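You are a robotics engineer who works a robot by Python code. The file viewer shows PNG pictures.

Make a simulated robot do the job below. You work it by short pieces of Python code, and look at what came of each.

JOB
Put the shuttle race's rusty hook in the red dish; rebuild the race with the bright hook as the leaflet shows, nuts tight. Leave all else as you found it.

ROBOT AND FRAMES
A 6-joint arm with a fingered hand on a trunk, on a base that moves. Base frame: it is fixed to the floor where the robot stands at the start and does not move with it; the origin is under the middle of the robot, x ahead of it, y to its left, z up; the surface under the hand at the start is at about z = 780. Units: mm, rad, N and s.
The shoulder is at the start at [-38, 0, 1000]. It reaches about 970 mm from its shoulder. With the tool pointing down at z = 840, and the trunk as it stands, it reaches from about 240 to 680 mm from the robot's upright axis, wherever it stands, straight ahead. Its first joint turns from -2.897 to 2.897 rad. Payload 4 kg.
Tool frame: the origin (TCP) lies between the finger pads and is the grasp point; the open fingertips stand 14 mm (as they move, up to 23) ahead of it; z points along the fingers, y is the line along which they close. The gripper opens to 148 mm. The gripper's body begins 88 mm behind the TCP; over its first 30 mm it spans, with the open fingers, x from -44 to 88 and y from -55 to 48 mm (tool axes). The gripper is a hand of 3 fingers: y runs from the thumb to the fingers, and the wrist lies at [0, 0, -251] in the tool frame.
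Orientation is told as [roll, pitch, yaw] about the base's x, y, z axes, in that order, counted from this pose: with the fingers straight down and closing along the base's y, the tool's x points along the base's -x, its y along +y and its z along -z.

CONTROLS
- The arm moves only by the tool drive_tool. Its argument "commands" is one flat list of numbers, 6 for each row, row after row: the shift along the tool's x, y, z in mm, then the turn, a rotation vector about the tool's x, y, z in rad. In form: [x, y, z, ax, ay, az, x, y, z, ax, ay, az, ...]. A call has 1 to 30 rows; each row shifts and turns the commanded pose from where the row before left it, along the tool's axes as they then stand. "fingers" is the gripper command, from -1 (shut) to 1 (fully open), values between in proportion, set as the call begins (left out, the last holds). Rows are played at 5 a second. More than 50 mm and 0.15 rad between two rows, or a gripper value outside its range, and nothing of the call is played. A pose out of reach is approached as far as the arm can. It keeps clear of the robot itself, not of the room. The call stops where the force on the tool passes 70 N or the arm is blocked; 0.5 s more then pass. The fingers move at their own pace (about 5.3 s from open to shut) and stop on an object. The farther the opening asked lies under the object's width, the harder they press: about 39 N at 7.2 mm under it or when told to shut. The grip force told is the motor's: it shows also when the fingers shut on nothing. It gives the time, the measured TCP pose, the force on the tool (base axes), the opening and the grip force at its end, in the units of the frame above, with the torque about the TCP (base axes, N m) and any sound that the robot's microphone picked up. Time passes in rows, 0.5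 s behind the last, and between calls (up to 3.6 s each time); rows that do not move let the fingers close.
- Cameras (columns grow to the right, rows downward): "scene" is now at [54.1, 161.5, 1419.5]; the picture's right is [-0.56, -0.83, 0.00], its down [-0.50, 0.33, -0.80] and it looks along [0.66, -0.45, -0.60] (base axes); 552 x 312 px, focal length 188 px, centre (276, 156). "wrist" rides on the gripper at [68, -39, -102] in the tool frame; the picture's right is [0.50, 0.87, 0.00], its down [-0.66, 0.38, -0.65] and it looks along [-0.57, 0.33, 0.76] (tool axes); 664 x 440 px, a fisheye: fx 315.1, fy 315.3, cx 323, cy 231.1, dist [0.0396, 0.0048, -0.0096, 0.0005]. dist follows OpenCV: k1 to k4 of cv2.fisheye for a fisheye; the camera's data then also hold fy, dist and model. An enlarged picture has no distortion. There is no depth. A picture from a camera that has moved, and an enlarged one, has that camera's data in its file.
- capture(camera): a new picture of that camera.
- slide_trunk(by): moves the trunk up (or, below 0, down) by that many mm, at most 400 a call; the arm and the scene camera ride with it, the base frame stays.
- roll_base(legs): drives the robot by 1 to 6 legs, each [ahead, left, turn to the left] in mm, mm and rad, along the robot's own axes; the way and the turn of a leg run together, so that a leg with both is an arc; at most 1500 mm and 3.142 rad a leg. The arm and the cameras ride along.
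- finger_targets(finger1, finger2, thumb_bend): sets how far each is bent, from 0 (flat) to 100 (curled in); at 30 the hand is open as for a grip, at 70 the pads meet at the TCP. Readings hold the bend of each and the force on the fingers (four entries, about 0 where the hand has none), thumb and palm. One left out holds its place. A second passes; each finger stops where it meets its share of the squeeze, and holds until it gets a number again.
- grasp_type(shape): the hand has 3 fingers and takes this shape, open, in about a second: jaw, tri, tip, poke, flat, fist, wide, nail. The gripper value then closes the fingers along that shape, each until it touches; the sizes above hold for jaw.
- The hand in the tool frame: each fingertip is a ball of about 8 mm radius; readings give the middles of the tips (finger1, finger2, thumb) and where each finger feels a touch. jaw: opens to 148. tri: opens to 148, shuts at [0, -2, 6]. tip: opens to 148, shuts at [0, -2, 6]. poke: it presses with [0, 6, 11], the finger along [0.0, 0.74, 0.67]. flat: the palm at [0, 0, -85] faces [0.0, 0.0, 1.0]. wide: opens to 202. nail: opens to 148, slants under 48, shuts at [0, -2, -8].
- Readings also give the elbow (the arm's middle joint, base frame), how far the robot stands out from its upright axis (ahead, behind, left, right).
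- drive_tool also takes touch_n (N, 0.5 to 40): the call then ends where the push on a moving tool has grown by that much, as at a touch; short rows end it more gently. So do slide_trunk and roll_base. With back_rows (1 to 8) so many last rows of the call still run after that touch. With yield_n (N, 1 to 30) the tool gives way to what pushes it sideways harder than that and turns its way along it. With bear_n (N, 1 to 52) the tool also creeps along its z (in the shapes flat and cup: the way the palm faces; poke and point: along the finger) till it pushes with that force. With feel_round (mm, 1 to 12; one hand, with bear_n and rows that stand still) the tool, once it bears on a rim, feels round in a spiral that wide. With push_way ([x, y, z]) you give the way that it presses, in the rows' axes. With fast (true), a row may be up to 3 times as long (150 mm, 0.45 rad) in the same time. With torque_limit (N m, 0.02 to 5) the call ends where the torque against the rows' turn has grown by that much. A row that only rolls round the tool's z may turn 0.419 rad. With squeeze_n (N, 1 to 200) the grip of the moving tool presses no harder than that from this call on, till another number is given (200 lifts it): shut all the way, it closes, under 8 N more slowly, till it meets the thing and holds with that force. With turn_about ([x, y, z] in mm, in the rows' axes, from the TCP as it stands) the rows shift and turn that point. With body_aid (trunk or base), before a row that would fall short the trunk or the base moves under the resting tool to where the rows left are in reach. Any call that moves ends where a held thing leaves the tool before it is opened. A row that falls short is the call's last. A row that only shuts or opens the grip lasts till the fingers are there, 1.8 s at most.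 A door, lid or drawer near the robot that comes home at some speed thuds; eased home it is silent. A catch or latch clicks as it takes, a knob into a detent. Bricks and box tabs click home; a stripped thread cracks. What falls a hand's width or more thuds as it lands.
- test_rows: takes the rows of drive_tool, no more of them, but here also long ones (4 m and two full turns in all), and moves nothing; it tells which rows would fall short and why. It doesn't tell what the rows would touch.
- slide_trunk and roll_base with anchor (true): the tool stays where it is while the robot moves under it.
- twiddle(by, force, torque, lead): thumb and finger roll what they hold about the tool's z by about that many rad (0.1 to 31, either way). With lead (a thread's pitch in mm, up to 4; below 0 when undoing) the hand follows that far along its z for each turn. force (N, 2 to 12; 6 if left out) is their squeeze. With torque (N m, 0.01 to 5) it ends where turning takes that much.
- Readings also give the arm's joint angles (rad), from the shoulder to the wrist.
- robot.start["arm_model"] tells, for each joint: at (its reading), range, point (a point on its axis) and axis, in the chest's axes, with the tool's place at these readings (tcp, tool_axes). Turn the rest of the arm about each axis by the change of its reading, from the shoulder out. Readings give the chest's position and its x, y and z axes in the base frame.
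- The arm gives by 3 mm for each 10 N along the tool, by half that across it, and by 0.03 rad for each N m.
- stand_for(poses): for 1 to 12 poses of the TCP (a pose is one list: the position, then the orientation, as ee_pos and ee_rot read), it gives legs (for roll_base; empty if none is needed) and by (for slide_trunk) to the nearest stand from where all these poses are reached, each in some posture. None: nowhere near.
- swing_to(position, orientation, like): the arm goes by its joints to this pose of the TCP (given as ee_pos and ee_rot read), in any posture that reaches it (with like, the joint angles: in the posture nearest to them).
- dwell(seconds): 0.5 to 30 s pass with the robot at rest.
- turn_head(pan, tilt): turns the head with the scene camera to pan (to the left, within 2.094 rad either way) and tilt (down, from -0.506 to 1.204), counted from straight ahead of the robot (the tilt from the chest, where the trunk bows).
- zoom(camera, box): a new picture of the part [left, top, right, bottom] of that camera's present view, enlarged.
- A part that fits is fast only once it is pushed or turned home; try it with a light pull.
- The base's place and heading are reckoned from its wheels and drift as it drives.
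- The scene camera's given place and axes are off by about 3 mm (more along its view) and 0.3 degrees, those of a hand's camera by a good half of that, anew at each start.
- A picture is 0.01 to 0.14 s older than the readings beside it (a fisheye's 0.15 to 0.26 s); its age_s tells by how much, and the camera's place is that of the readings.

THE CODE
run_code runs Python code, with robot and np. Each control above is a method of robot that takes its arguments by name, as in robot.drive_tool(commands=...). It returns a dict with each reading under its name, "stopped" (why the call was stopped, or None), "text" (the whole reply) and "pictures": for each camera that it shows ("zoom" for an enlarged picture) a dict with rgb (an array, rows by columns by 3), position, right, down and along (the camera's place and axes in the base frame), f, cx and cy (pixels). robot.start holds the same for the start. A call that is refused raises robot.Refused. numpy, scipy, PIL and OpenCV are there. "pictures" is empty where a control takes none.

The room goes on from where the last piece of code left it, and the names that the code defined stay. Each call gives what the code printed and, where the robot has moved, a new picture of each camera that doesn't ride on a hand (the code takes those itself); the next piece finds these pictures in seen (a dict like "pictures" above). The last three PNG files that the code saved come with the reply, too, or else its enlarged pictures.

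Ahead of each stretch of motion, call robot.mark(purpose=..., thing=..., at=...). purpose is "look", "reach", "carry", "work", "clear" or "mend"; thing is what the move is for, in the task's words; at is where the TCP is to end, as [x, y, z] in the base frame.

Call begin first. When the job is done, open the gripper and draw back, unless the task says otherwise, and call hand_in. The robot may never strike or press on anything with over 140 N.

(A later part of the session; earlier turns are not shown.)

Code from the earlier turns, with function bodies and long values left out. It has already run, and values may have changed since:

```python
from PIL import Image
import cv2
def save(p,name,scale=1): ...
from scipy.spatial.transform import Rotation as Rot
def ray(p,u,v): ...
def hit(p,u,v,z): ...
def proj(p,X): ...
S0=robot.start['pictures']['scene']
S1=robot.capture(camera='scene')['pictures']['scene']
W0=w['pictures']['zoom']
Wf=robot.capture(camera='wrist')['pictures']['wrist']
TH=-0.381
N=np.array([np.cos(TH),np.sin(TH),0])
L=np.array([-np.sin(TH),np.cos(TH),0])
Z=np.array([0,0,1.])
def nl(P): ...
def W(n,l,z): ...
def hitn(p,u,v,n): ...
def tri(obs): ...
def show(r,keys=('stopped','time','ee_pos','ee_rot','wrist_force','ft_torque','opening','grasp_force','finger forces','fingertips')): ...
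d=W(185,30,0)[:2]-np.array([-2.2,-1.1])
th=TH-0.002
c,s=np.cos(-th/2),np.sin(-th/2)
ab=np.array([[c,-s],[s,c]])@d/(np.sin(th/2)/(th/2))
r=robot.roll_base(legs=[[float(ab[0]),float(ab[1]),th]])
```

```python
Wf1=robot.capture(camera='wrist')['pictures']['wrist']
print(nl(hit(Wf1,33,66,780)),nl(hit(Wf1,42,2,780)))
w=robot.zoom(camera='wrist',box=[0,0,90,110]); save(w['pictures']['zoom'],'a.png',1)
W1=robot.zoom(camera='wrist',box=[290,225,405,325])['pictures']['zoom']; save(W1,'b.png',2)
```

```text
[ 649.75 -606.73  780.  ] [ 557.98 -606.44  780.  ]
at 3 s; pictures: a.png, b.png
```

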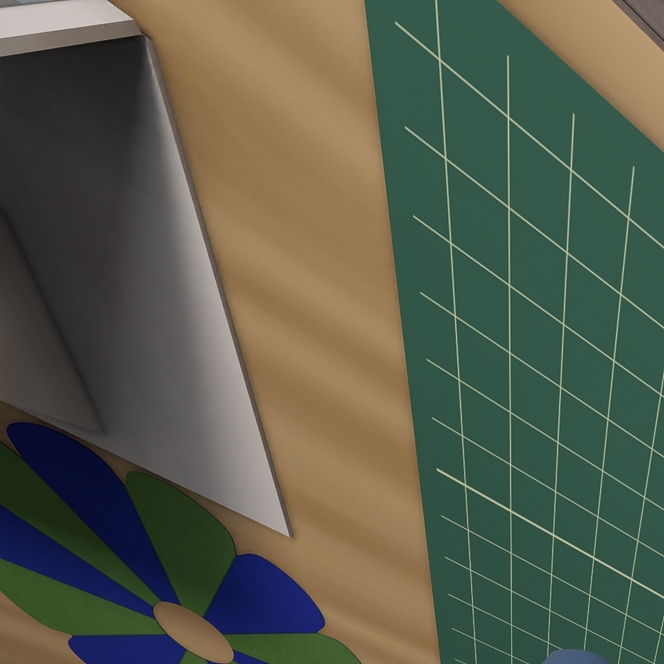

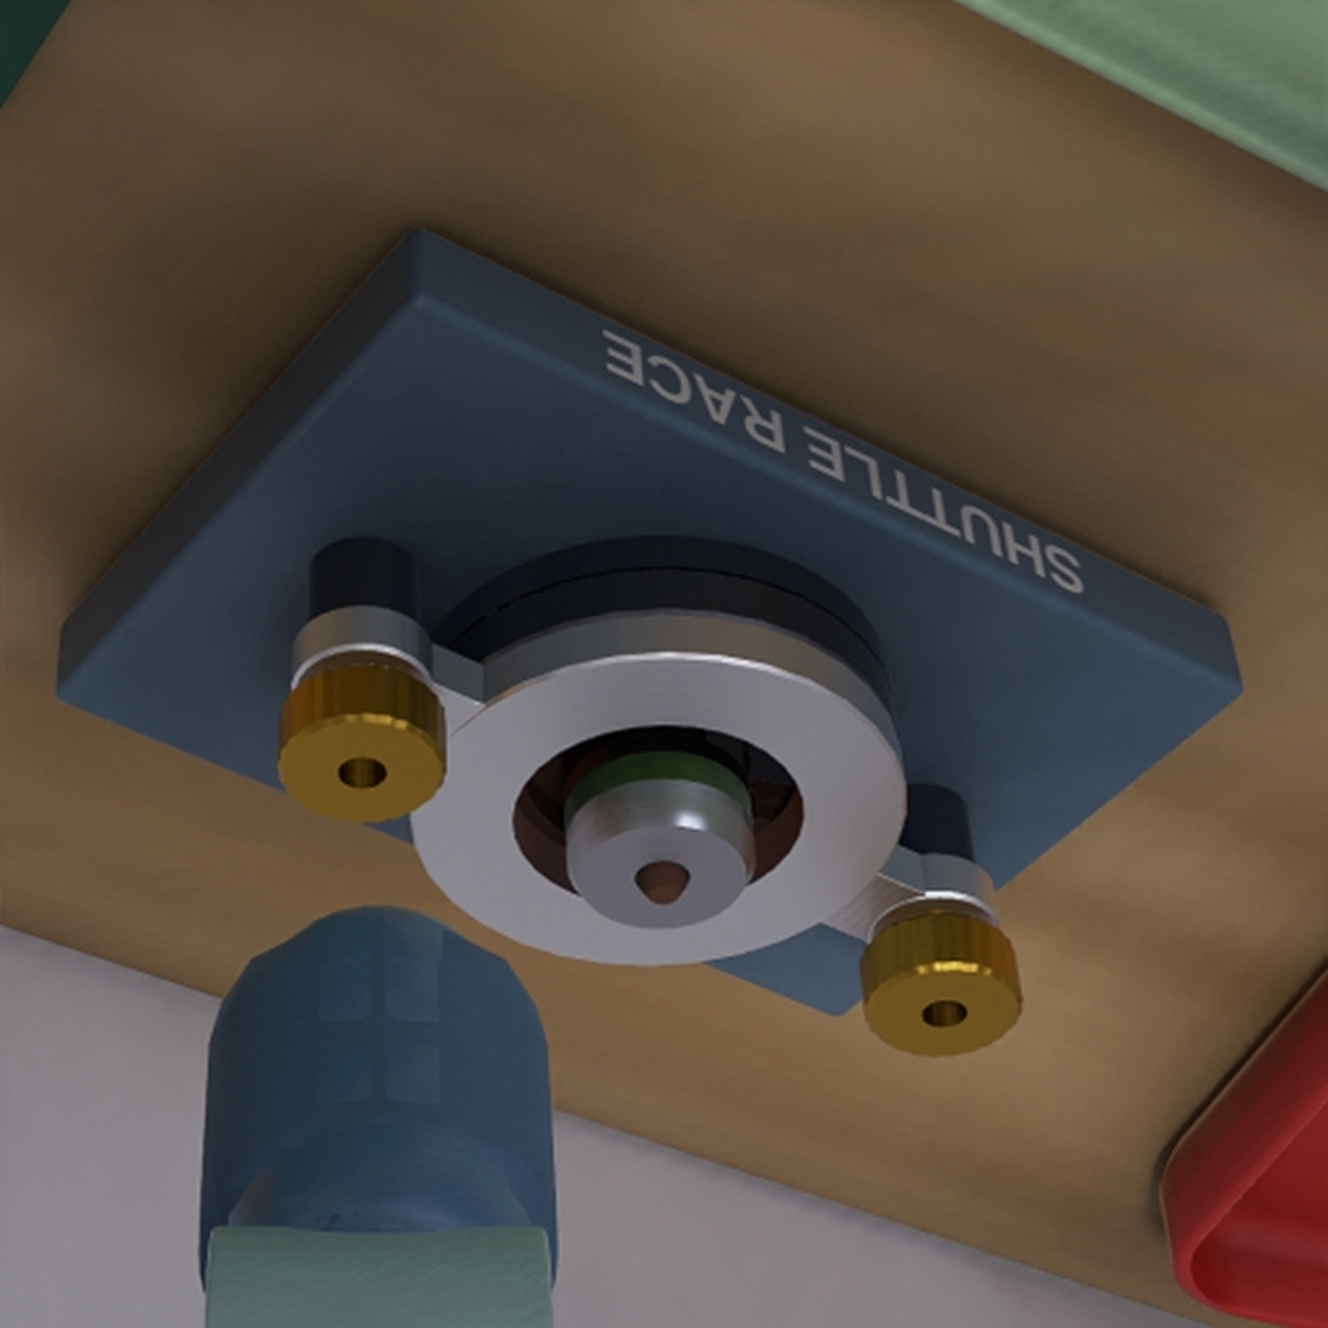

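```python
for n,a,b in [('nutL',(808,1052),(943,1013)),('captop',(526,856),(662,879)),('cornerFR top',(390,213),(421,298)),('cornerFR bot',(432,141),(421,228)),('cornerFL top',(1219,815),(1241,690)),('FL bot',(1240,740),(1226,618))]:
    X,e=tri([(W0,a[0]/2,a[1]/2),(W1,b[0]/2,b[1]/2)]); print(n,nl(X),e)
for z in (825,830,835):
    print(z,nl(hit(W1,943/2,1013/2,z)),nl(hit(W1,362/2,772/2,z)), 'nut d',np.linalg.norm(hit(W1,278/2,765/2,z)-hit(W1,446/2,765/2,z)))
print({k:v for k,v in W1.items() if k!='rgb'})
print(nl(hit(W1,421/2,228/2,780)),nl(hit(W1,1226/2,618/2,780)))
```

```text
nutL [788.3   22.66 826.68] [0.96 0.96]
captop [784.59 -29.36 824.11] [1.19 1.19]
cornerFR top [ 727.75 -101.94  791.17] [0.99 0.99]
cornerFR bot [ 726.75 -102.45  777.67] [0.65 0.65]
cornerFL top [740.48  50.25 787.44] [0.75 0.75]
FL bot [739.14  49.37 773.68] [0.33 0.33]
825 [788.9  23.1 825. ] [782.26 -80.83 825.  ] nut d 23.468283198592946
830 [783.4   18.44 830.  ] [776.88 -83.82 830.  ] nut d 23.092910786587268
835 [777.91  13.79 835.  ] [771.49 -86.81 835.  ] nut d 22.71753837458163
{'position': array([ 314.1, -414.2, 1137.6]), 'right': array([-0.13,  0.99, -0.  ]), 'down': array([0.75, 0.1 , 0.65]), 'along': array([ 0.65,  0.09, -0.76]), 'f': 1744.4, 'cx': 187.6, 'cy': 76.6, 'age_s': 0.177}
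[ 724.26 -104.05  780.  ] [733.69  43.49 780.  ]
at 3 s; pictures: none, as the robot has not moved
```

```python
R0=np.diag([-1.,1,-1])
def Rof(rpy): return Rot.from_euler('xyz',rpy).as_matrix()@R0
last=r
def do(fn,**k):
    global last
    r=getattr(robot,fn)(**k); last=r; return r
def fing(op): return float(np.clip(op/148*2-1,-1,1))
def rows_from(p0,Ra,poses):
    out=[];p=np.array(p0,float);R=Ra
    for q,Rq in poses:
        out+=list(R.T@(q-p))+list(Rot.from_matrix(R.T@Rq).as_rotvec()); p=q;R=Rq
    return [float(x) for x in out]
def path(way,yaw=None,step=35,rstep=0.12,nmin=2,rpy=None,keep=False,blend=True,rot_end=1.0,rot_start=0.0):
    p0=np.array(last['ee_pos'],float);Ra=Rof(last['ee_rot'])
    if keep: Rb=Ra
    else: Rb=Rof(rpy if rpy is not None else [0,0,last['ee_rot'][2] if yaw is None else yaw])
    P=np.array([p0]+[np.array(w,float) for w in way])
    if blend:
        for _ in range(4):
            if len(P)>2:
                Q=[P[0]]
                for i in range(1,len(P)-1):
                    a,b=P[i-1]-P[i],P[i+1]-P[i]; m=min(np.linalg.norm(a),np.linalg.norm(b))*0.3
                    Q+=[P[i]+a/np.linalg.norm(a)*m,P[i]+b/np.linalg.norm(b)*m]
                P=np.array(Q+[P[-1]])
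    s=np.r_[0,np.cumsum(np.linalg.norm(np.diff(P,axis=0),axis=1))]
    rv=Rot.from_matrix(Ra.T@Rb).as_rotvec(); ang=np.linalg.norm(rv)
    for n in range(nmin,31):
        v=np.minimum(np.minimum(np.arange(1,n+1),np.arange(n,0,-1)),3).astype(float); t=np.cumsum(v)/v.sum()
        tr=np.clip((t-rot_start)/(rot_end-rot_start),0,1)
        if v.max()/v.sum()*s[-1]<=step and np.diff(np.r_[0,tr]).max()*ang<=rstep: break
    poses=[(np.array([np.interp(a*s[-1],s,P[:,k]) for k in range(3)]),Ra@Rot.from_rotvec(rv*b).as_matrix()) for a,b in zip(t,tr)]
    return rows_from(p0,Ra,poses)
def go(way,still=0,pk={},**k):
    pa={x:k.pop(x) for x in ('yaw','step','rstep','nmin','rpy','keep','blend','rot_end','rot_start') if x in k}
    c=path(way,**pa)+[0.]*6*still
    return do('drive_tool',commands=c,**k)
tgt=W(777,-84,880)
c=path([W(640,-160,935),tgt],yaw=TH-0.3)
print(len(c)//6,robot.test_rows(commands=c)['text'])
```

```text
12 every row is in reach
fingertips at the last pose, as now bent (base frame): [[660.0, -290.0, 875.0], [771.0, -380.0, 875.0], [638.0, -431.0, 875.0]]
at 3 s; pictures: scene
```

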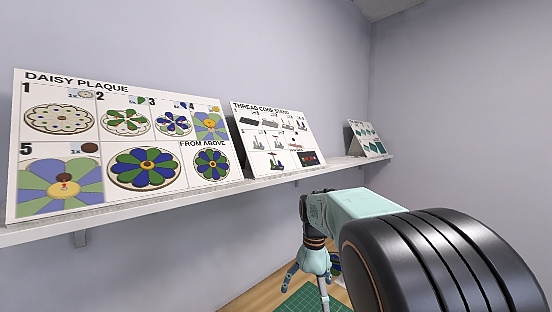

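```python
robot.mark(purpose='reach',thing='right nut',at=tgt.tolist())
r=do('grasp_type',shape='tip'); show(r)
r=go([W(640,-160,935),tgt],yaw=TH,step=45,fingers=fing(60)); print(r['text'])
robot.mark(purpose='look',thing='leaflet',at=tgt.tolist())
r=do('turn_head',pan=-0.85,tilt=0.55)
save(r['pictures']['scene'],'a.png',2)
save(robot.capture(camera='wrist')['pictures']['wrist'],'b.png',2)
```

```text
stopped: None; time: 4.1; ee_pos: [391.3, -405.3, 1035.4]; ee_rot: [-0.001, -0.002, -0.394]; wrist_force: [0.4, 0.0, 0.2]; ft_torque: [0.0, 0.01, -0.02]; opening: 147.9; grasp_force: 0.0; finger forces: [0.0, 0.1, 0.0, 0.0, 0.0, 0.0]; fingertips: [[71.7, 39.8, 5.7], [-70.6, 40.8, 5.8], [0.6, -81.4, 5.9]] | nl [ 513.95 -230.73 1035.4 ]
time: 6.5
ee_pos: [689.7, -366.3, 881.0]
ee_rot: [0.005, 0.004, -0.387]
wrist_force: [1.0, 0.5, -0.1]
ft_torque: [-0.02, 0.03, -0.01]
opening: 58.8
grasp_force: 0.0
shape: tip
bend: [54.0, 54.0, 54.0]
finger forces: [0.0, 0.0, 0.0, 0.0, 0.0, 0.1]
fingertips: [[31.4, 19.7, 5.9], [-32.6, 19.0, 6.2], [-0.2, -37.9, 6.3]]
joint angles: [0.176, 0.649, 0.0, 1.098, 0.04, 1.204, -1.768]
elbow: [406.3, -182.6, 1222.0]
joints allow a turn about the tool's z of: [4.712, -1.222]
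trunk travel left (down, up): [-150.0, 167.0]
robot x, y, heading: [186.2, -36.8, -0.392]
stands out: [661.0, 316.0, 371.0, 260.0]
chest position: [120.7, -14.6, 1006.4]
chest axes: [[0.9054, -0.3764, -0.1962], [0.3839, 0.9234, 0.0], [0.1811, -0.0753, 0.9806]]
head pan, tilt: [-0.75, 0.101]
Traceback (most recent call last):
  File "code12", line 7, in <module>
    save(r['pictures']['scene'],'a.png',2)
         ~~~~~~~~~~~~~^^^^^^^^^
KeyError: 'scene'
at 8 s; pictures: scene
```

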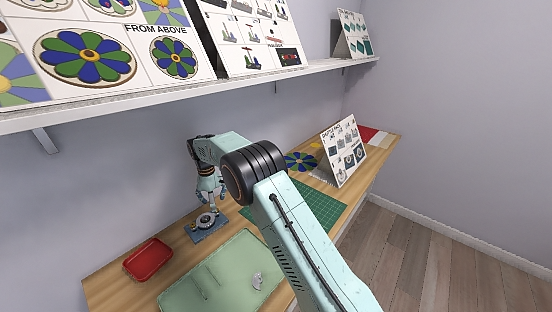

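```python
S2=robot.capture(camera='scene')['pictures']['scene']
z=robot.zoom(camera='scene',box=[305,108,385,192])['pictures']['zoom']; save(z,'a.png',2); ZL=z
tiles=[robot.zoom(camera='scene',box=[x,y,x+46,y+26])['pictures']['zoom'] for y in range(108,180,14) for x in (312,330)]
print(tiles[0]['f'],z['f'])
save(robot.capture(camera='wrist')['pictures']['wrist'],'b.png',2)
```

```text
2256.6 698.5
at 8 s; pictures: a.png, b.png
```

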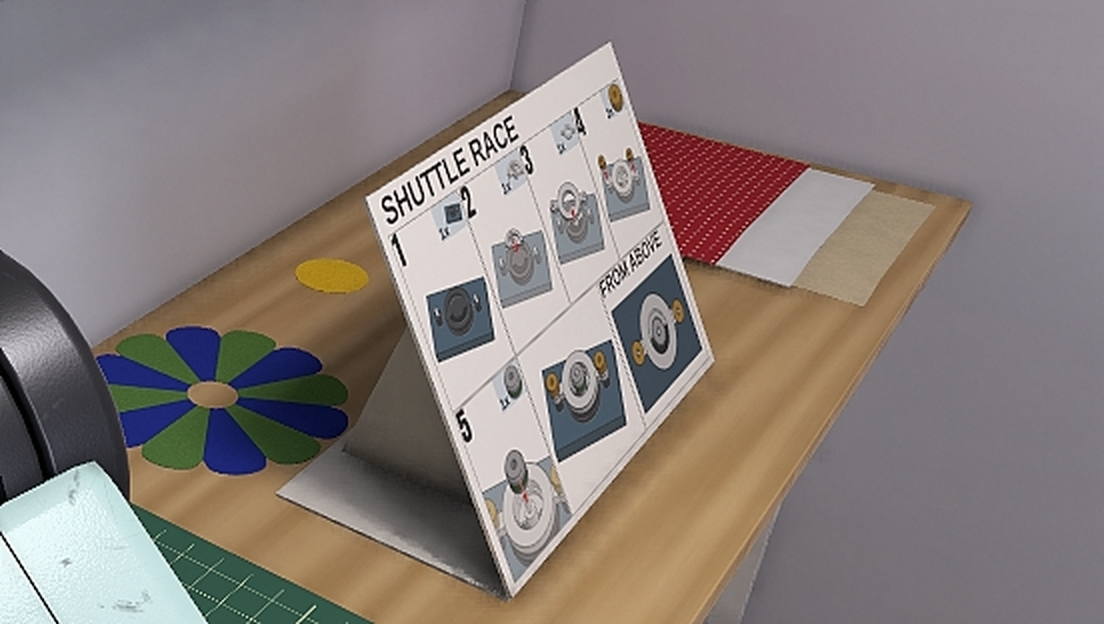

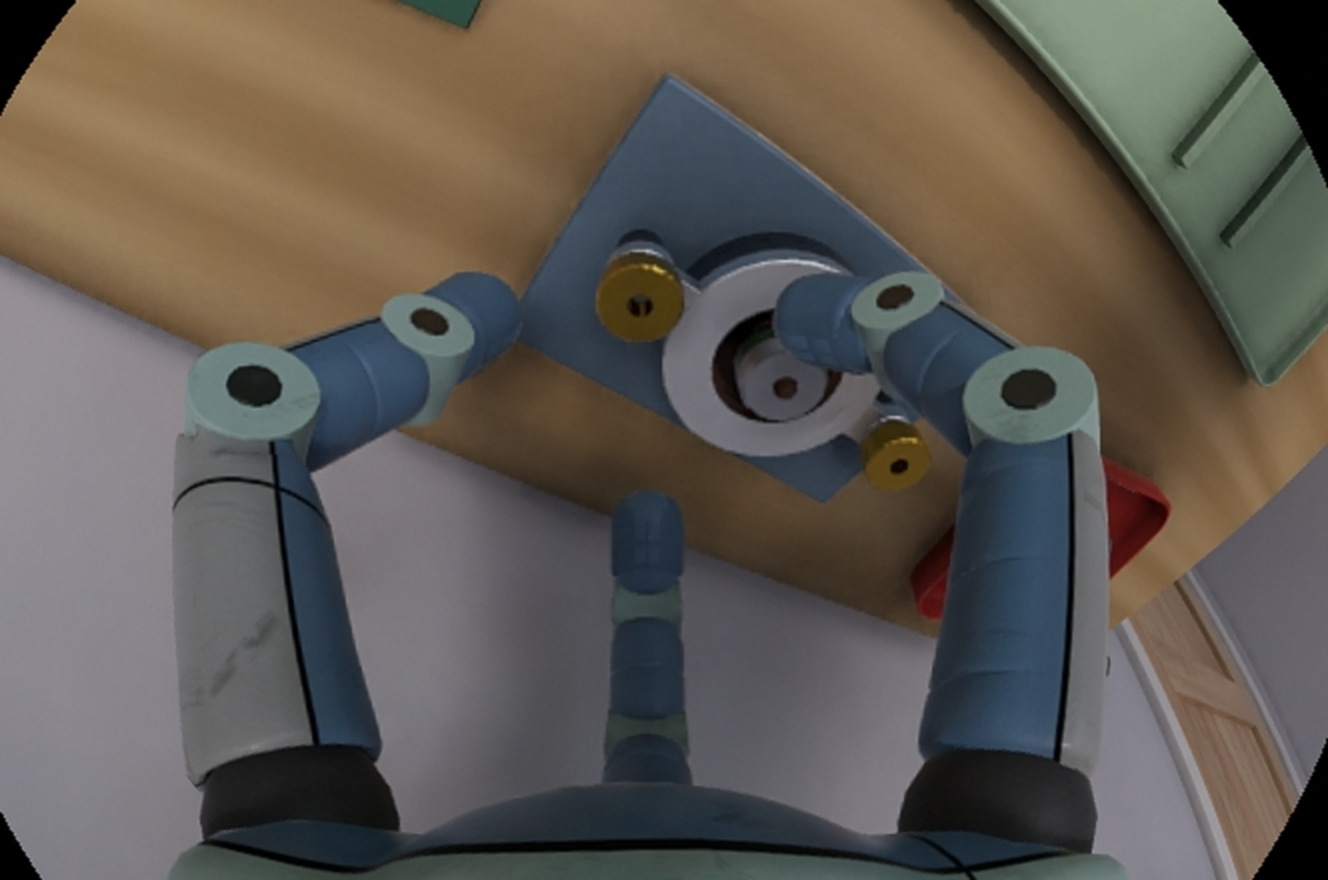

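```python
cs=np.array([[366,197],[610,42],[716,361],[512,598]])/2
cn=(cs-[ZL['cx'],ZL['cy']])/ZL['f']
Wd,Hd=1800,1300
acc=np.zeros((Hd,Wd,3));wt=np.zeros((Hd,Wd,1))
for t in tiles:
    src=(cn*t['f']+[t['cx'],t['cy']]).astype(np.float32)
    H=cv2.getPerspectiveTransform(src,np.float32([[0,0],[Wd,0],[Wd,Hd],[0,Hd]]))
    w_=np.outer(np.hanning(312),np.hanning(552))**0.5
    m=cv2.warpPerspective(w_,H,(Wd,Hd))[...,None]
    acc+=cv2.warpPerspective(t['rgb'],H,(Wd,Hd),flags=cv2.INTER_CUBIC)*m;wt+=m
leaf=(acc/np.maximum(wt,1e-6)).clip(0,255).astype(np.uint8); Image.fromarray(leaf).save('a.png')
```

```text
at 8 s; pictures: a.png
```

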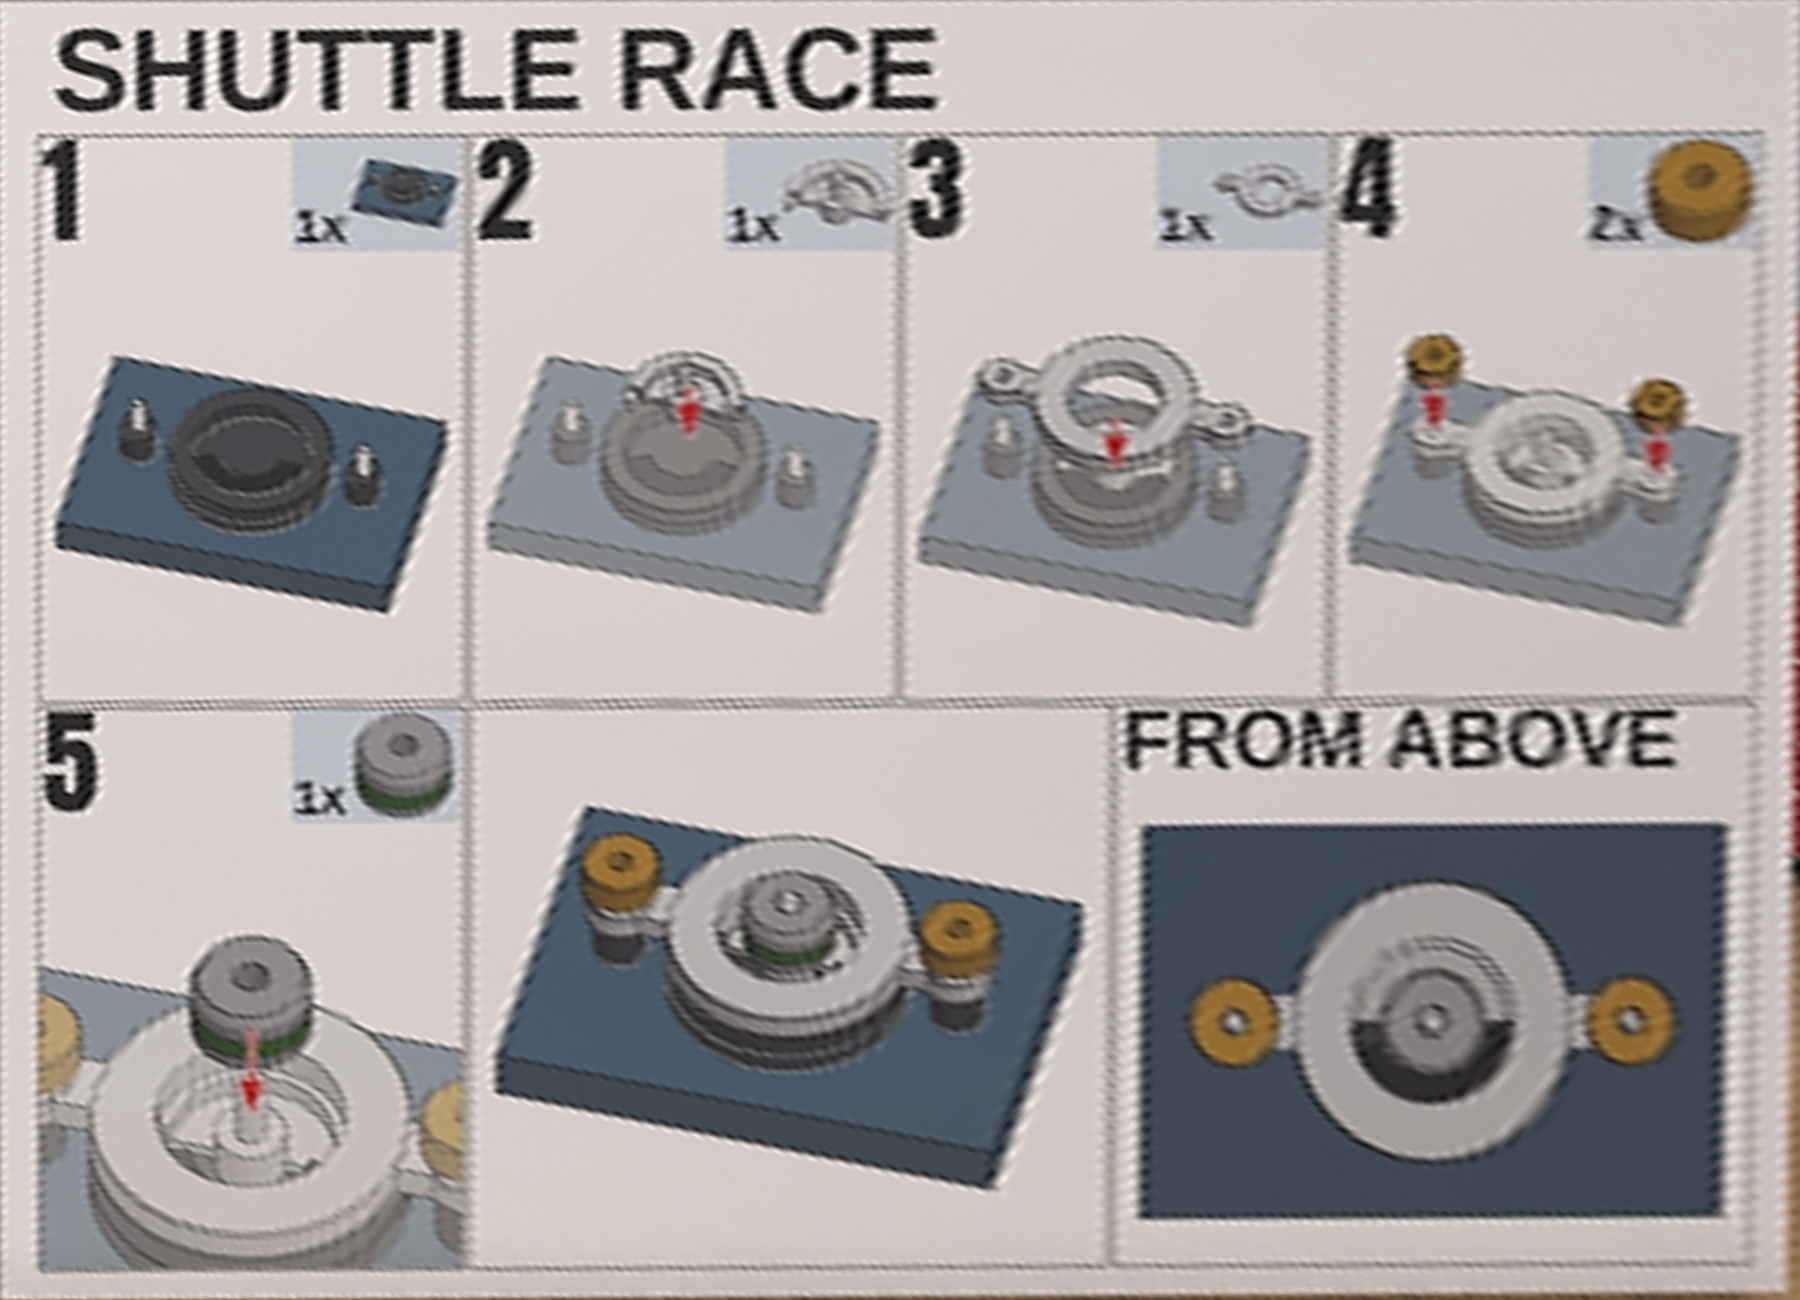

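```python
def zoomat(cam,X,half):
    p=robot.capture(camera=cam)['pictures'][cam]
    u,v=proj(p,X)[0]; hy=half if cam=='wrist' else half*312/552
    return robot.zoom(camera=cam,box=[float(u-half),float(v-hy),float(u+half),float(v+hy)])['pictures']['zoom']
W2=robot.zoom(camera='wrist',box=[285,85,475,275])['pictures']['zoom']; save(W2,'a.png',2)
S2r=zoomat('scene',W(783,-31,810),36); save(S2r,'b.png',2.5)
W2n=robot.zoom(camera='wrist',box=[280,105,360,185])['pictures']['zoom']; save(W2n,'c.png',1.5)
W2c=robot.zoom(camera='wrist',box=[350,150,430,230])['pictures']['zoom']
W2l=robot.zoom(camera='wrist',box=[408,185,488,265])['pictures']['zoom']
Wf2=robot.capture(camera='wrist')['pictures']['wrist']; P2=dict(last)
```

```text
at 8 s; pictures: a.png, b.png, c.png
```

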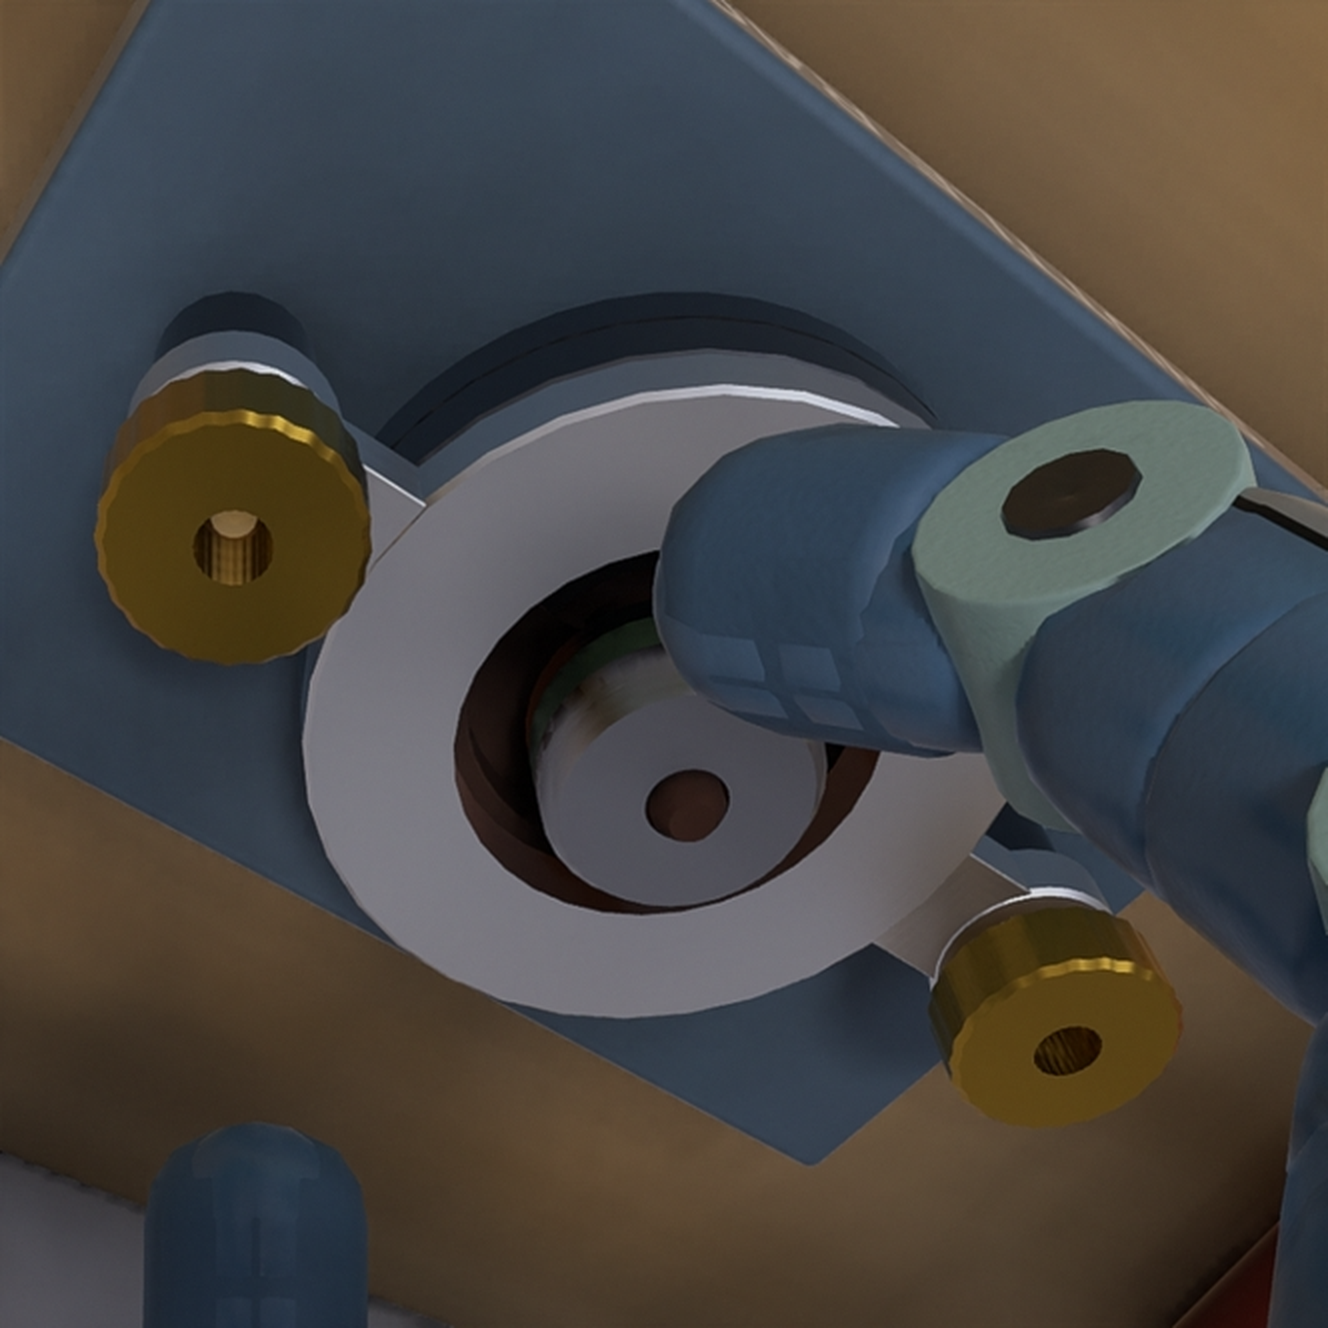

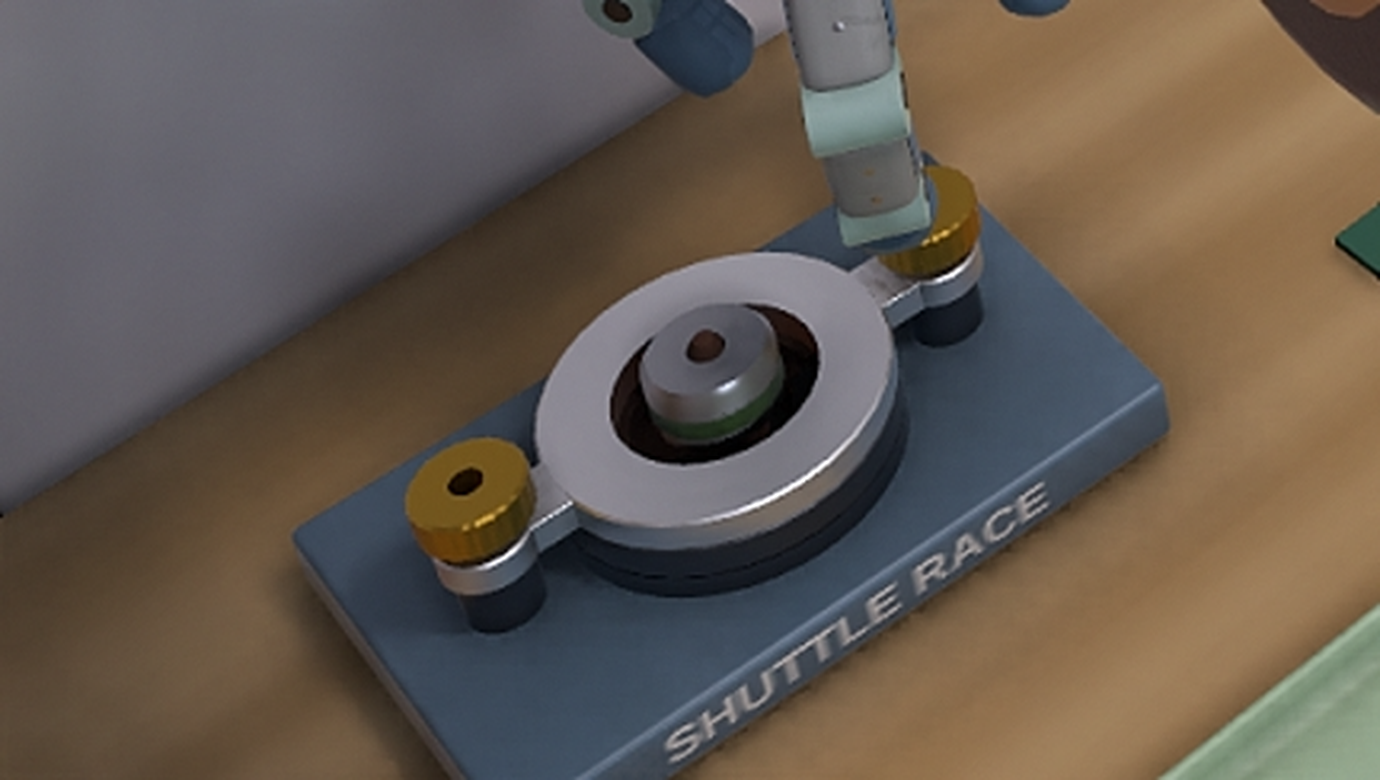

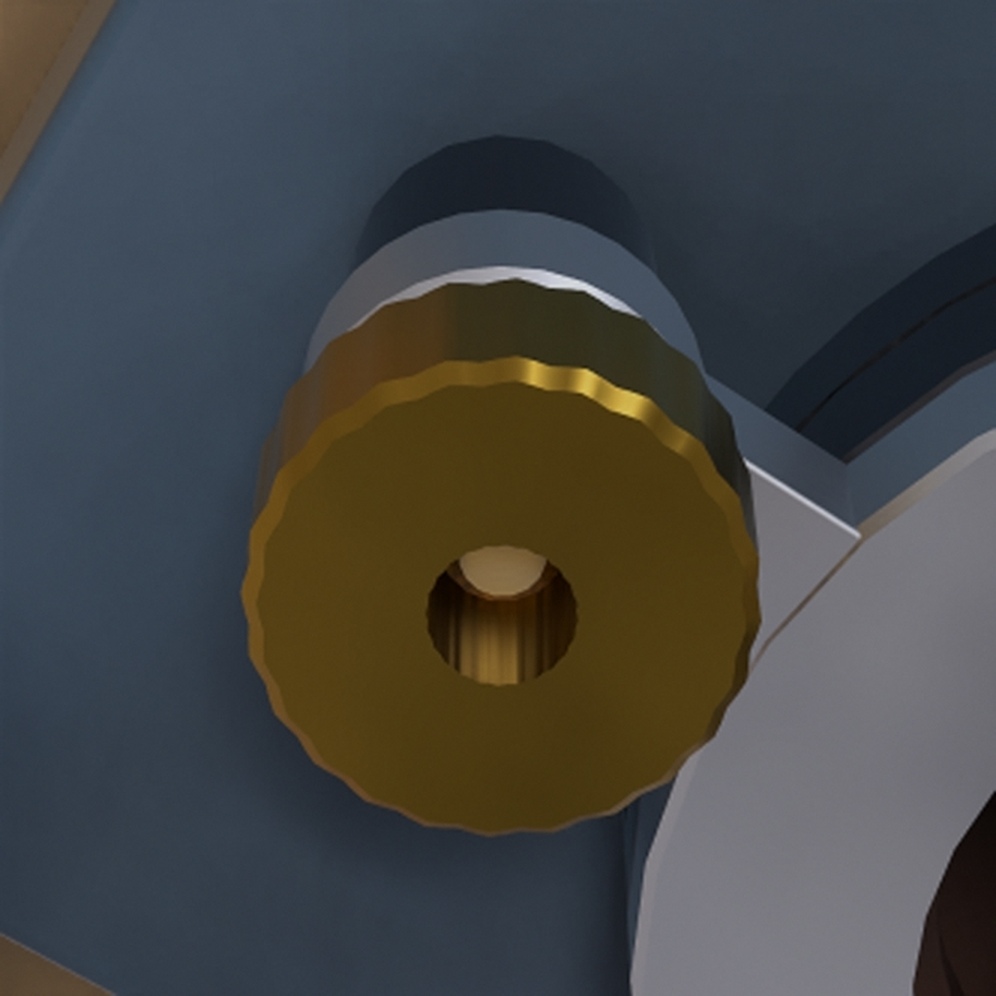

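```python
F={'nutL':[(W1,943/2,1013/2),(W2,1068/2,1051/2),(S2r,464/2.5,481/2.5)],
   'nutR':[(W1,362/2,772/2),(W2,233.5/2,547/2)],
   'cap':[(W1,662/2,880/2),(W2,687/2,805/2),(S2r,706/2.5,346/2.5)],
   'BL':[(W1,838/2,1016/2),(W2,812/2,1166/2),(S2r,292/2.5,537/2.5)]}
for k,o in F.items():
    X,e=tri(o[:2]); print(k,'wrist',nl(X),e)
    if len(o)>2:
        X,e=tri(o[1:]); print(k,'  w+s',nl(X),e)
from scipy.optimize import least_squares
def circ_pts(obs,c0,r0,fixz=None,fixxy=None,fixr=None):
    def unpack(x):
        c=np.array(x[:3]); rr=x[3]
        if fixz is not None: c[2]=fixz
        if fixxy is not None: c[:2]=fixxy[:2]
        if fixr is not None: rr=fixr
        return c,rr
    def f(x):
        c,rr=unpack(x)
        return [np.linalg.norm(hit(p,u,v,c[2])-c)-rr for p,u,v in obs]+list(1e-4*(x-x0))
    x0=np.r_[c0,r0]
    s=least_squares(f,x0,loss='soft_l1',f_scale=0.15); c,rr=unpack(s.x); return c,rr,np.median(abs(s.fun[:-4]))
from scipy.ndimage import map_coordinates,gaussian_filter
def edges(p,c,rr,tol=1.5,angs=None,thr=3):
    im=gaussian_filter(p['rgb'].astype(float),(0.7,0.7,0)); out=[]
    for a in (np.radians(angs) if angs is not None else np.linspace(0,2*np.pi,72,endpoint=False)):
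        d=N*np.cos(a)+L*np.sin(a); rs=np.linspace(rr-tol,rr+tol,61)
        uv=proj(p,c+rs[:,None]*d)
        if uv.min()<2 or uv[:,0].max()>im.shape[1]-3 or uv[:,1].max()>im.shape[0]-3: continue
        v=np.stack([map_coordinates(im[...,k],[uv[:,1]-.5,uv[:,0]-.5],order=1) for k in range(3)],1)
        g=np.linalg.norm(np.gradient(v,axis=0),axis=1)/np.linalg.norm(uv[1]-uv[0]); g=np.convolve(g,np.ones(5)/5,'same')
        i=g.argmax()
        if g[i]>thr and 2<i<58: out.append((p,*uv[i]))
    return out
def overlay(p,circs,name,scale=2,pts=[]):
    im=np.array(Image.fromarray(p['rgb']).resize((int(p['rgb'].shape[1]*scale),int(p['rgb'].shape[0]*scale)),Image.LANCZOS))
    a=np.linspace(0,2*np.pi,90)
    for c,rr in circs:
        uv=proj(p,np.array(c)+rr*np.stack([np.cos(a),np.sin(a),0*a],1))*scale
        for u,v in uv: cv2.circle(im,(int(u),int(v)),1,(255,0,255),-1)
    for X in pts:
        u,v=proj(p,X)[0]*scale; cv2.drawMarker(im,(int(u),int(v)),(0,255,255),cv2.MARKER_CROSS,14,1)
    Image.fromarray(im).save(name)
o=[(W1,u/2,v/2) for u,v in [(514,818),(804,812),(660,727),(560,752),(760,752),(545,873),(775,862)]]+[(W2,u/2,v/2) for u,v in [(454,765),(620,913),(650,552),(520,615),(500,868),(800,860),(876,755)]]
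c,rr,e=circ_pts(o,W(783,-31,815),20); print('ring inner',nl(c),rr,e)
```

```text
nutL wrist [779.24  14.71 833.6 ] [0.28 0.28]
nutL   w+s [780.16  17.18 829.83] [0.77 0.77]
nutR wrist [771.84 -87.23 834.92] [0.53 0.53]
cap wrist [775.46 -36.52 831.27] [0.54 0.54]
cap   w+s [777.49 -34.18 825.33] [0.69 0.69]
BL wrist [829.63  34.92 796.  ] [0.42 0.42]
BL   w+s [831.2   37.67 790.88] [1.42 1.42]
ring inner [774.93 -37.21 821.48] 20.72090479827671 0.3892472363534196
at 8 s; pictures: none, as the robot has not moved
```

```python
def toolX(st,x): return np.array(st['ee_pos'])+Rof(st['ee_rot'])@np.array(x)
def sphere_outline(p,c,rr,n=90):
    d=c-p['position'];D=np.linalg.norm(d);d/=D
    a=np.array(p['right'])-d*(d@p['right']);a/=np.linalg.norm(a);b=np.cross(d,a)
    t=np.linspace(0,2*np.pi,n,endpoint=False); rho=D*np.tan(np.arcsin(rr/D))
    return proj(p,c+rho*(np.cos(t)[:,None]*a+np.sin(t)[:,None]*b))
cap_=robot.capture(camera='wrist'); print(cap_.keys())
print(Rof(last['ee_rot']).T@(Wf2['position']-last['ee_pos']), last['ee_pos'],last['ee_rot'],last['fingertips'])
ims=[];TZ=[]
for t in last['fingertips']:
    c=toolX(last,t); p=zoomat('wrist',c,40); TZ.append(p)
    im=p['rgb'].copy()
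    for u,v in sphere_outline(p,c,8): cv2.circle(im,(int(u),int(v)),1,(255,0,255),-1)
    ims.append(im)
Image.fromarray(np.hstack(ims)).save('a.png')
```

```text
dict_keys(['stopped', 'text', 'taken', 'pictures'])
[  68.77  -40.03 -100.8 ] [689.6, -366.3, 881.2] [0.005, 0.003, -0.387] [[31.4, 19.7, 5.9], [-33.3, 18.8, 5.9], [-0.2, -37.9, 6.3]]
at 8 s; pictures: a.png
```

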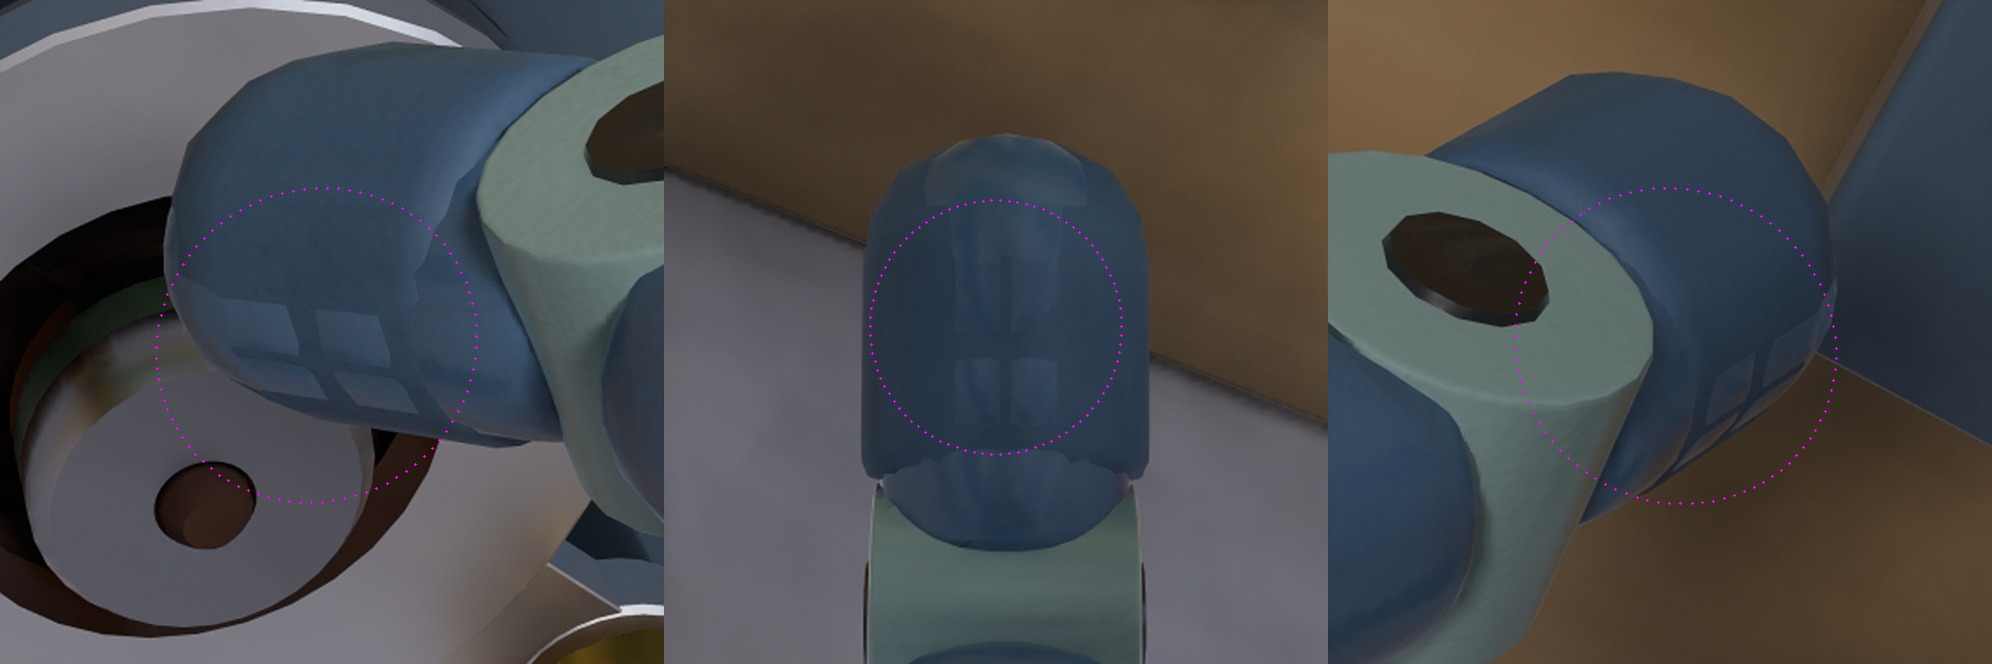

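```python
def camR(p): return np.stack([p['right'],p['down'],p['along']],1)
def rel(p,st):
    R=Rof(st['ee_rot']); return R.T@(p['position']-np.array(st['ee_pos'])),R.T@camR(p)
P0={'ee_pos':[334.3,-256.2,1035.0],'ee_rot':[-0.001,0,-0.001]};P1={'ee_pos':[391.3,-405.3,1035.2],'ee_rot':[0,0,-0.392]}
Rn=rel(Wf,P0)[1]
for p,st in ((Wf,P0),(Wf1,P1),(Wf2,P2)):
    t,R=rel(p,st); print(t,Rot.from_matrix(R@Rn.T).as_rotvec()*1000)
for i in range(3): print(robot.capture(camera='wrist')['pictures']['wrist']['position'],robot.capture(camera='scene')['pictures']['scene']['position'])
print(W2['position'],[p['position'] for p in TZ]); print(cap_['text'],cap_['taken'])
p=zoomat('scene',toolX(last,[0,0,-10]),40); S2t=p
im=np.array(Image.fromarray(p['rgb']).resize((1656,936),Image.LANCZOS))
for t in last['fingertips']:
    for u,v in sphere_outline(p,toolX(last,t),8)*3: cv2.circle(im,(int(u),int(v)),1,(255,0,255),-1)
Image.fromarray(im).save('a.png')
```

```text
[  69.46  -40.47 -103.86] [ 0. -0.  0.]
[  67.94  -37.72 -102.4 ] [2.04 0.27 1.15]
[  68.77  -40.03 -100.8 ] [ 3.3   0.33 -1.82]
[ 610.9 -378.   982. ] [ 274.3   75.2 1427.8]
[ 610.9 -378.   982. ] [ 274.3   75.2 1427.8]
[ 610.9 -378.   982. ] [ 274.3   75.2 1427.8]
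[ 610.9 -378.   982. ] [array([ 610.9, -378. ,  982. ]), array([ 610.9, -378. ,  982. ]), array([ 610.9, -378. ,  982. ])]
taken
at 8 s; pictures: a.png
```

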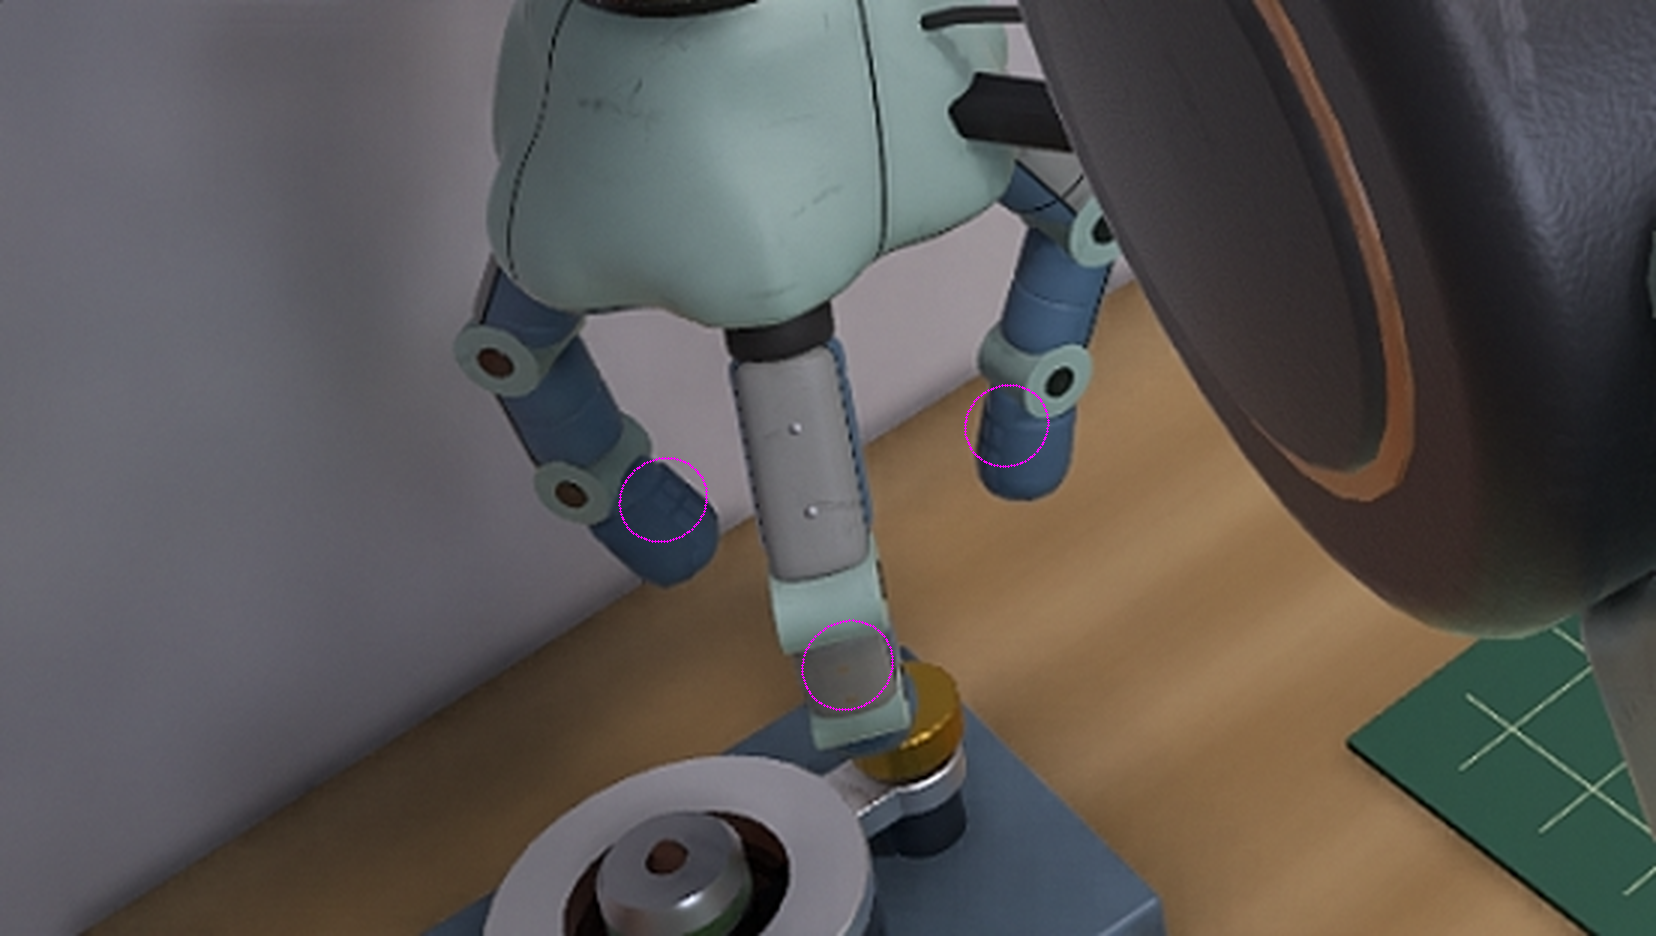

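```python
MT=np.array([68.3,-39.3,-102.2]); MR=Rot.from_matrix([rel(p,st)[1] for p,st in ((Wf,P0),(Wf1,P1),(Wf2,P2))]).mean().as_matrix(); print(MR.T.round(4).tolist())
def fixcam(p,full,st,mt=None,mr=None):
    mt=MT if mt is None else mt; mr=MR if mr is None else mr
    R=Rof(st['ee_rot']); Q=R@mr@camR(full).T@camR(p); q=dict(p)
    q.update(position=np.array(st['ee_pos'])+R@mt,right=Q[:,0],down=Q[:,1],along=Q[:,2]); return q
ims=[]
for p,st,tips in ((Wf1,P1,robot.start['fingertips']),(Wf2,P2,P2['fingertips'])):
    q=fixcam(p,p,st)
    im=np.array(Image.fromarray(p['rgb']).resize((664*3,440*3),Image.LANCZOS))
    for t in tips:
        for u,v in sphere_outline(q,toolX(st,t),8,40)*3: cv2.circle(im,(int(u),int(v)),1,(255,0,255),-1)
    ims.append(im[240:1050,250:1750])
Image.fromarray(np.vstack(ims)).save('a.png')
```

```text
[[0.5005, 0.8658, 0.0001], [-0.6545, 0.3784, -0.6545], [-0.5667, 0.3275, 0.7561]]
at 8 s; pictures: a.png
```

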